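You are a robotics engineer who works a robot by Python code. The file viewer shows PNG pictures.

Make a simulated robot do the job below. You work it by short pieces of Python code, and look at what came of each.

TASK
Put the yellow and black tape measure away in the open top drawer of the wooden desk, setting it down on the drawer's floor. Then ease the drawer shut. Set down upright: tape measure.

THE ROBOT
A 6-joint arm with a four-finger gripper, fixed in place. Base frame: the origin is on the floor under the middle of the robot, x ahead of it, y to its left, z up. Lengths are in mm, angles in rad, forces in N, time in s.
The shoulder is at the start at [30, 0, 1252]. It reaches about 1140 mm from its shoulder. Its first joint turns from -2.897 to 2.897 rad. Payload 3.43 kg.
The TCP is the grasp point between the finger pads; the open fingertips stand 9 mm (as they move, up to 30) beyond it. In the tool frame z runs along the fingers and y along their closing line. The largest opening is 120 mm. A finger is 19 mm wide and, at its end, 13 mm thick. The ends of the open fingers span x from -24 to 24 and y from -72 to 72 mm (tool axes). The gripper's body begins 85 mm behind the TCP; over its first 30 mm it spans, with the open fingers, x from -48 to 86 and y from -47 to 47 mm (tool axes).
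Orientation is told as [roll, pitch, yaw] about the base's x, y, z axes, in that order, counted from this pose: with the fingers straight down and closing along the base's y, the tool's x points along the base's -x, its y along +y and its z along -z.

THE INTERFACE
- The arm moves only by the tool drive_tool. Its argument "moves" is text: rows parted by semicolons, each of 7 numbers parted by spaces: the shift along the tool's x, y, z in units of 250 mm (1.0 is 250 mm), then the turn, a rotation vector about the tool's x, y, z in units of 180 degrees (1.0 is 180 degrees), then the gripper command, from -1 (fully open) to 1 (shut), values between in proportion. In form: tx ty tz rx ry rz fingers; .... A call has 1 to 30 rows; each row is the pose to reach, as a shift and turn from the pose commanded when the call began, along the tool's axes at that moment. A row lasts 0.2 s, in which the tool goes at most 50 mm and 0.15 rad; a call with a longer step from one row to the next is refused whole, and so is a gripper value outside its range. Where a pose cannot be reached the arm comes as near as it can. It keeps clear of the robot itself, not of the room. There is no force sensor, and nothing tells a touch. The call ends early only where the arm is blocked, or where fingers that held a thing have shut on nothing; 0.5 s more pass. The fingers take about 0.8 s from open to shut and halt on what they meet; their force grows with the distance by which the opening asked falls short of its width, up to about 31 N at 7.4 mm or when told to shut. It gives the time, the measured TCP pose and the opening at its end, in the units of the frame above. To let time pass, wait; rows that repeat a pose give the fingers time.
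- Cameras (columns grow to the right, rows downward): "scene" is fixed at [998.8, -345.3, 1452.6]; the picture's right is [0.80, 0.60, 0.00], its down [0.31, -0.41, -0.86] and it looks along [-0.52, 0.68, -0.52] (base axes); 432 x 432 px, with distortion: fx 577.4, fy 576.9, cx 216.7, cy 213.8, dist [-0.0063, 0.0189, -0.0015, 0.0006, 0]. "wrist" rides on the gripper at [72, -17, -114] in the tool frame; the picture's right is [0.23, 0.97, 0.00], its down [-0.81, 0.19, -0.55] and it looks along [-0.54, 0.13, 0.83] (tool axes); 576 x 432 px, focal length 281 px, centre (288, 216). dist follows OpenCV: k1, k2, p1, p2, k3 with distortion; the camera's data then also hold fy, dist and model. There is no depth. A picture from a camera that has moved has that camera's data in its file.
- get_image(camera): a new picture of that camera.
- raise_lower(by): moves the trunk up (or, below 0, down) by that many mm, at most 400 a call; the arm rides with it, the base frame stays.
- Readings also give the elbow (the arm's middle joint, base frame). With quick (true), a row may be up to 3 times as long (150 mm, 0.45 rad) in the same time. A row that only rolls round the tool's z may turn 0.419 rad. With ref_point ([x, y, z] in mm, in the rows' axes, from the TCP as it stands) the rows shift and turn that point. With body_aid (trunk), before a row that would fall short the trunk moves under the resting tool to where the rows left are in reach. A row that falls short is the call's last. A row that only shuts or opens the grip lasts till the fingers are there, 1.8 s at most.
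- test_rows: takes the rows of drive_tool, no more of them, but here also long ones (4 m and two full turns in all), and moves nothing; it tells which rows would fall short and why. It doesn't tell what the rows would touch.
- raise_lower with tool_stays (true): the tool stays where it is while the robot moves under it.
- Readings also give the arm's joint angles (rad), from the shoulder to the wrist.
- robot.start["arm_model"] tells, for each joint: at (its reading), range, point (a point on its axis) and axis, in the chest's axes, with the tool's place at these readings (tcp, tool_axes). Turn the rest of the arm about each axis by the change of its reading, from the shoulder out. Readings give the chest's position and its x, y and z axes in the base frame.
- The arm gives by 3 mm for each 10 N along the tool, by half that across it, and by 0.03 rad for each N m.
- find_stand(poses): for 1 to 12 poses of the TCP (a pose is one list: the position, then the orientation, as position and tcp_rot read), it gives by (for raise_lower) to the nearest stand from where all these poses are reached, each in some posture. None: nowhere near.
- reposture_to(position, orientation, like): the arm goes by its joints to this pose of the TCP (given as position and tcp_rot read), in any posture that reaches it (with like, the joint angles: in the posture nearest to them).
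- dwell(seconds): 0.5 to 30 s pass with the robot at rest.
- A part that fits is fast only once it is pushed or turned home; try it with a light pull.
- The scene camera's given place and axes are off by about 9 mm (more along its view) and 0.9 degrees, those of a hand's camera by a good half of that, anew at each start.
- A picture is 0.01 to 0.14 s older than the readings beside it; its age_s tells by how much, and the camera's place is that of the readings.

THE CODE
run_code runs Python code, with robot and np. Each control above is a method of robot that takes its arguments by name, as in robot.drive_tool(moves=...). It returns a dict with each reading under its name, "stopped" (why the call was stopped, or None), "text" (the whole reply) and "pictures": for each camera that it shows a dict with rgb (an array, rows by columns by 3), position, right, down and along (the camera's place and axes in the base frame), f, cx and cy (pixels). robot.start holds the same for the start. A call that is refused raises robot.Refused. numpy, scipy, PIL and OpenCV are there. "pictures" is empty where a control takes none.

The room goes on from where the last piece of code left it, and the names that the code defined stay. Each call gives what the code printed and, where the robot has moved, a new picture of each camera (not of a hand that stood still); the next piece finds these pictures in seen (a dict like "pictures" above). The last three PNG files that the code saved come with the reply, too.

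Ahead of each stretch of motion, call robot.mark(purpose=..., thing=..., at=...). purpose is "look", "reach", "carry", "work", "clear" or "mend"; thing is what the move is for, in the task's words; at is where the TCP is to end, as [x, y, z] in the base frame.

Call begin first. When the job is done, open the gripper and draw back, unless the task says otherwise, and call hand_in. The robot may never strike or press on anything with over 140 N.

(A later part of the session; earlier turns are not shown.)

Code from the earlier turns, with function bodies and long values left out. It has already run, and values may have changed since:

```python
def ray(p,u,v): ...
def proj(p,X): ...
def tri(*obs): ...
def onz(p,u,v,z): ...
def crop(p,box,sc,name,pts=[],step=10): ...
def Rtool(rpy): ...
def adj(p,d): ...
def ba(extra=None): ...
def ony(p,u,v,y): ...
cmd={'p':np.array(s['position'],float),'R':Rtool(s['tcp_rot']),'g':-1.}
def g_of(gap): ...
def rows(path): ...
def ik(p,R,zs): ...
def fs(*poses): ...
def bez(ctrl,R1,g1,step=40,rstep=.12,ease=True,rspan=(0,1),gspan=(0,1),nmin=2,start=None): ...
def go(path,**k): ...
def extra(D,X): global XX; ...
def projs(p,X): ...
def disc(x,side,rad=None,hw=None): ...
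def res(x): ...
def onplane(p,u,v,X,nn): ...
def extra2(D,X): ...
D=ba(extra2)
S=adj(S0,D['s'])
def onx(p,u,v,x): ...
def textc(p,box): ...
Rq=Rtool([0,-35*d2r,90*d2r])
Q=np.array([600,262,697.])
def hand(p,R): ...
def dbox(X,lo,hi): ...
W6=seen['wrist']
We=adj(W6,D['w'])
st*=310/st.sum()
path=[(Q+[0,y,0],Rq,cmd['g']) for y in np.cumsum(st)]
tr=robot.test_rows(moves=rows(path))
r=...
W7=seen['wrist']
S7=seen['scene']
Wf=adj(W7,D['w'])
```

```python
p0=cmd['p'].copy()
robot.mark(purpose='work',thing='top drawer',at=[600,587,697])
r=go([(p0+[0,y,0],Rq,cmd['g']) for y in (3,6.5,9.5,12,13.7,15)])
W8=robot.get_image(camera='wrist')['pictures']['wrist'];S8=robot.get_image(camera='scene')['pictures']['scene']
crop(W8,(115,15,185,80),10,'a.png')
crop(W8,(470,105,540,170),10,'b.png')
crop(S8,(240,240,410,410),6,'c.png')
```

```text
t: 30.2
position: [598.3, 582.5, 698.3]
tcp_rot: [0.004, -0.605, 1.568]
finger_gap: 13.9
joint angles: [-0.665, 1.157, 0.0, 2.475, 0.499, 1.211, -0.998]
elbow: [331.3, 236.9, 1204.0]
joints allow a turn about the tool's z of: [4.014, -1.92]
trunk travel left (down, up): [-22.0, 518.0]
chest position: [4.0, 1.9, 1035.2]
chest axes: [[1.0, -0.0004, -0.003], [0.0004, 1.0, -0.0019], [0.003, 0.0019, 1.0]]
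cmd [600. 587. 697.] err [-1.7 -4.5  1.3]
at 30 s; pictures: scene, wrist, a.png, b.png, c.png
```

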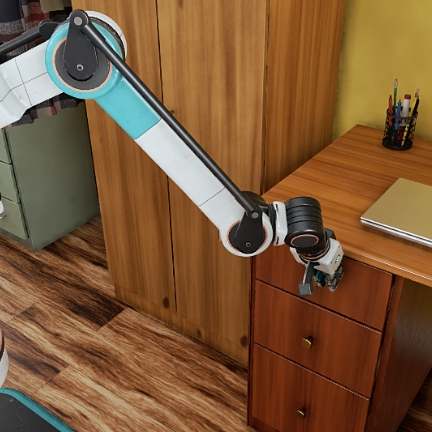

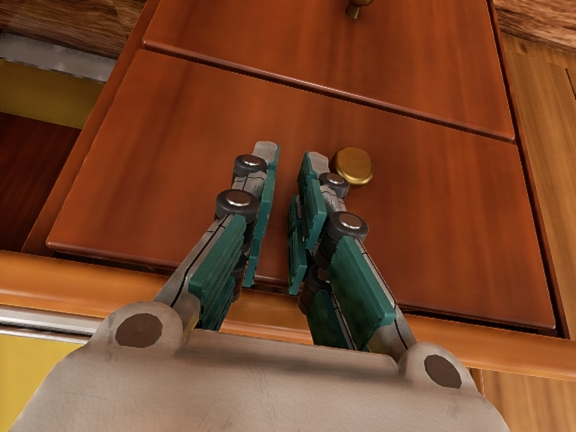

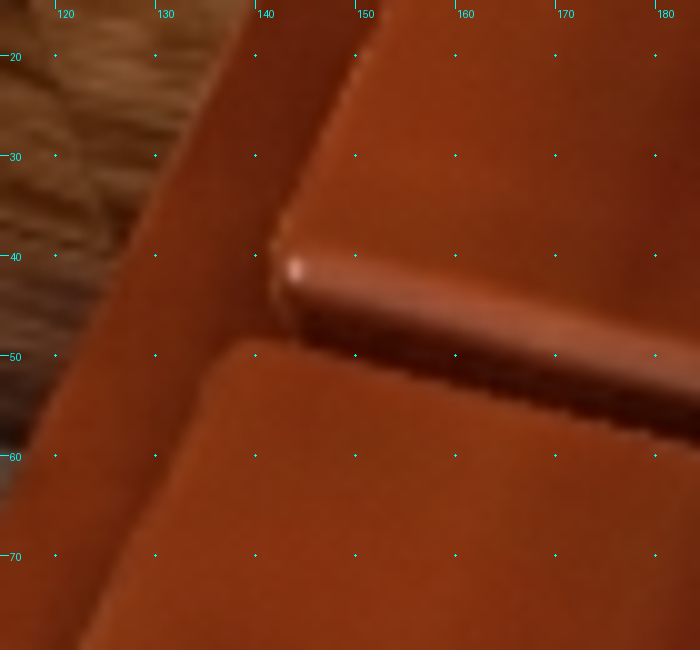

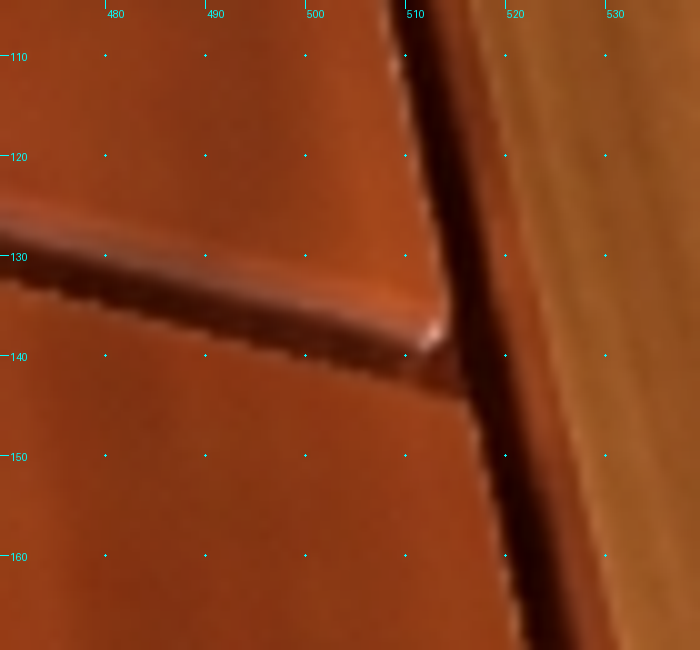

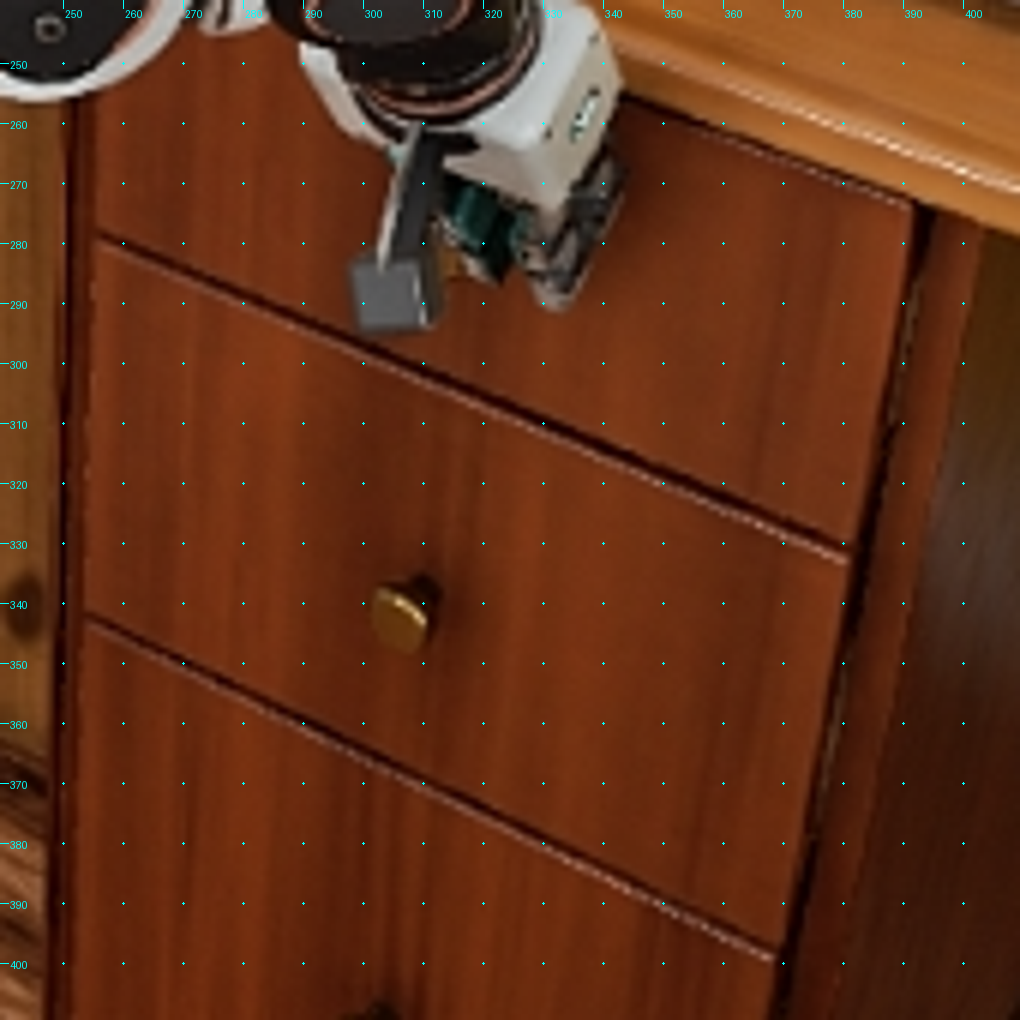

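```python
F=np.array([600,460,765.])
robot.mark(purpose='clear',thing='top drawer',at=[float(v) for v in F])
r=go(bez([(600,520,712),F],Rq,-1.,step=32,gspan=(.3,1)))
S9=robot.get_image(camera='scene')['pictures']['scene']
crop(S9,(230,70,432,432),4,'c.png',step=50)
```

```text
t: 31.9
position: [599.2, 459.4, 765.7]
tcp_rot: [-0.006, -0.611, 1.57]
finger_gap: 119.7
joint angles: [-0.513, 0.925, 0.0, 2.546, 0.546, 1.278, -1.14]
elbow: [320.4, 163.3, 1286.5]
joints allow a turn about the tool's z of: [4.014, -1.745]
trunk travel left (down, up): [-22.0, 518.0]
chest position: [4.1, 2.4, 1035.2]
chest axes: [[1.0, 0.0001, -0.0032], [-0.0001, 1.0, -0.0024], [0.0032, 0.0024, 1.0]]
cmd [600. 460. 765.] err [-0.8 -0.6  0.7]
at 32 s; pictures: scene, wrist, c.png
```

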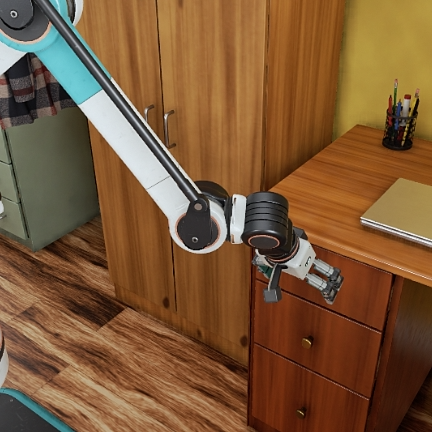

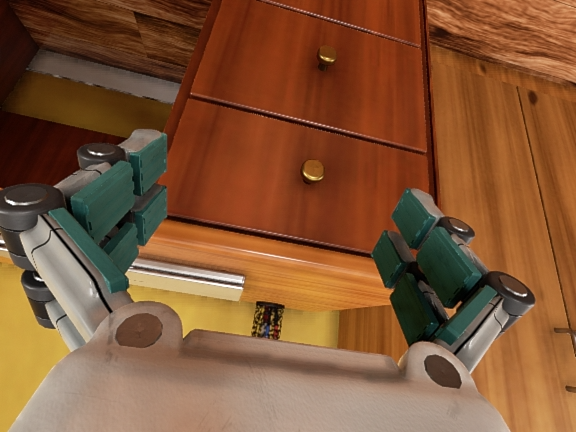

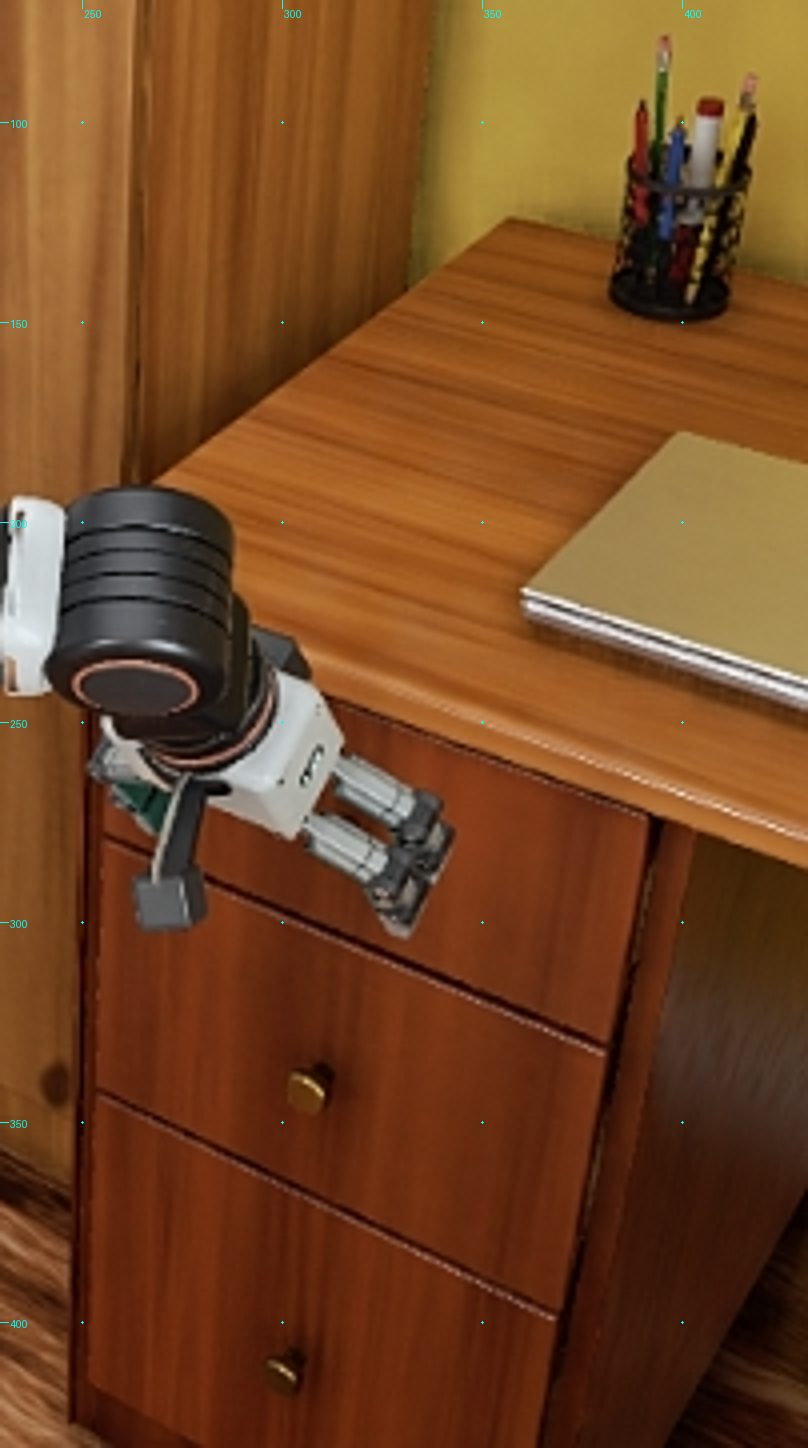

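Request:
hand_in()

```text
Handed in.
```

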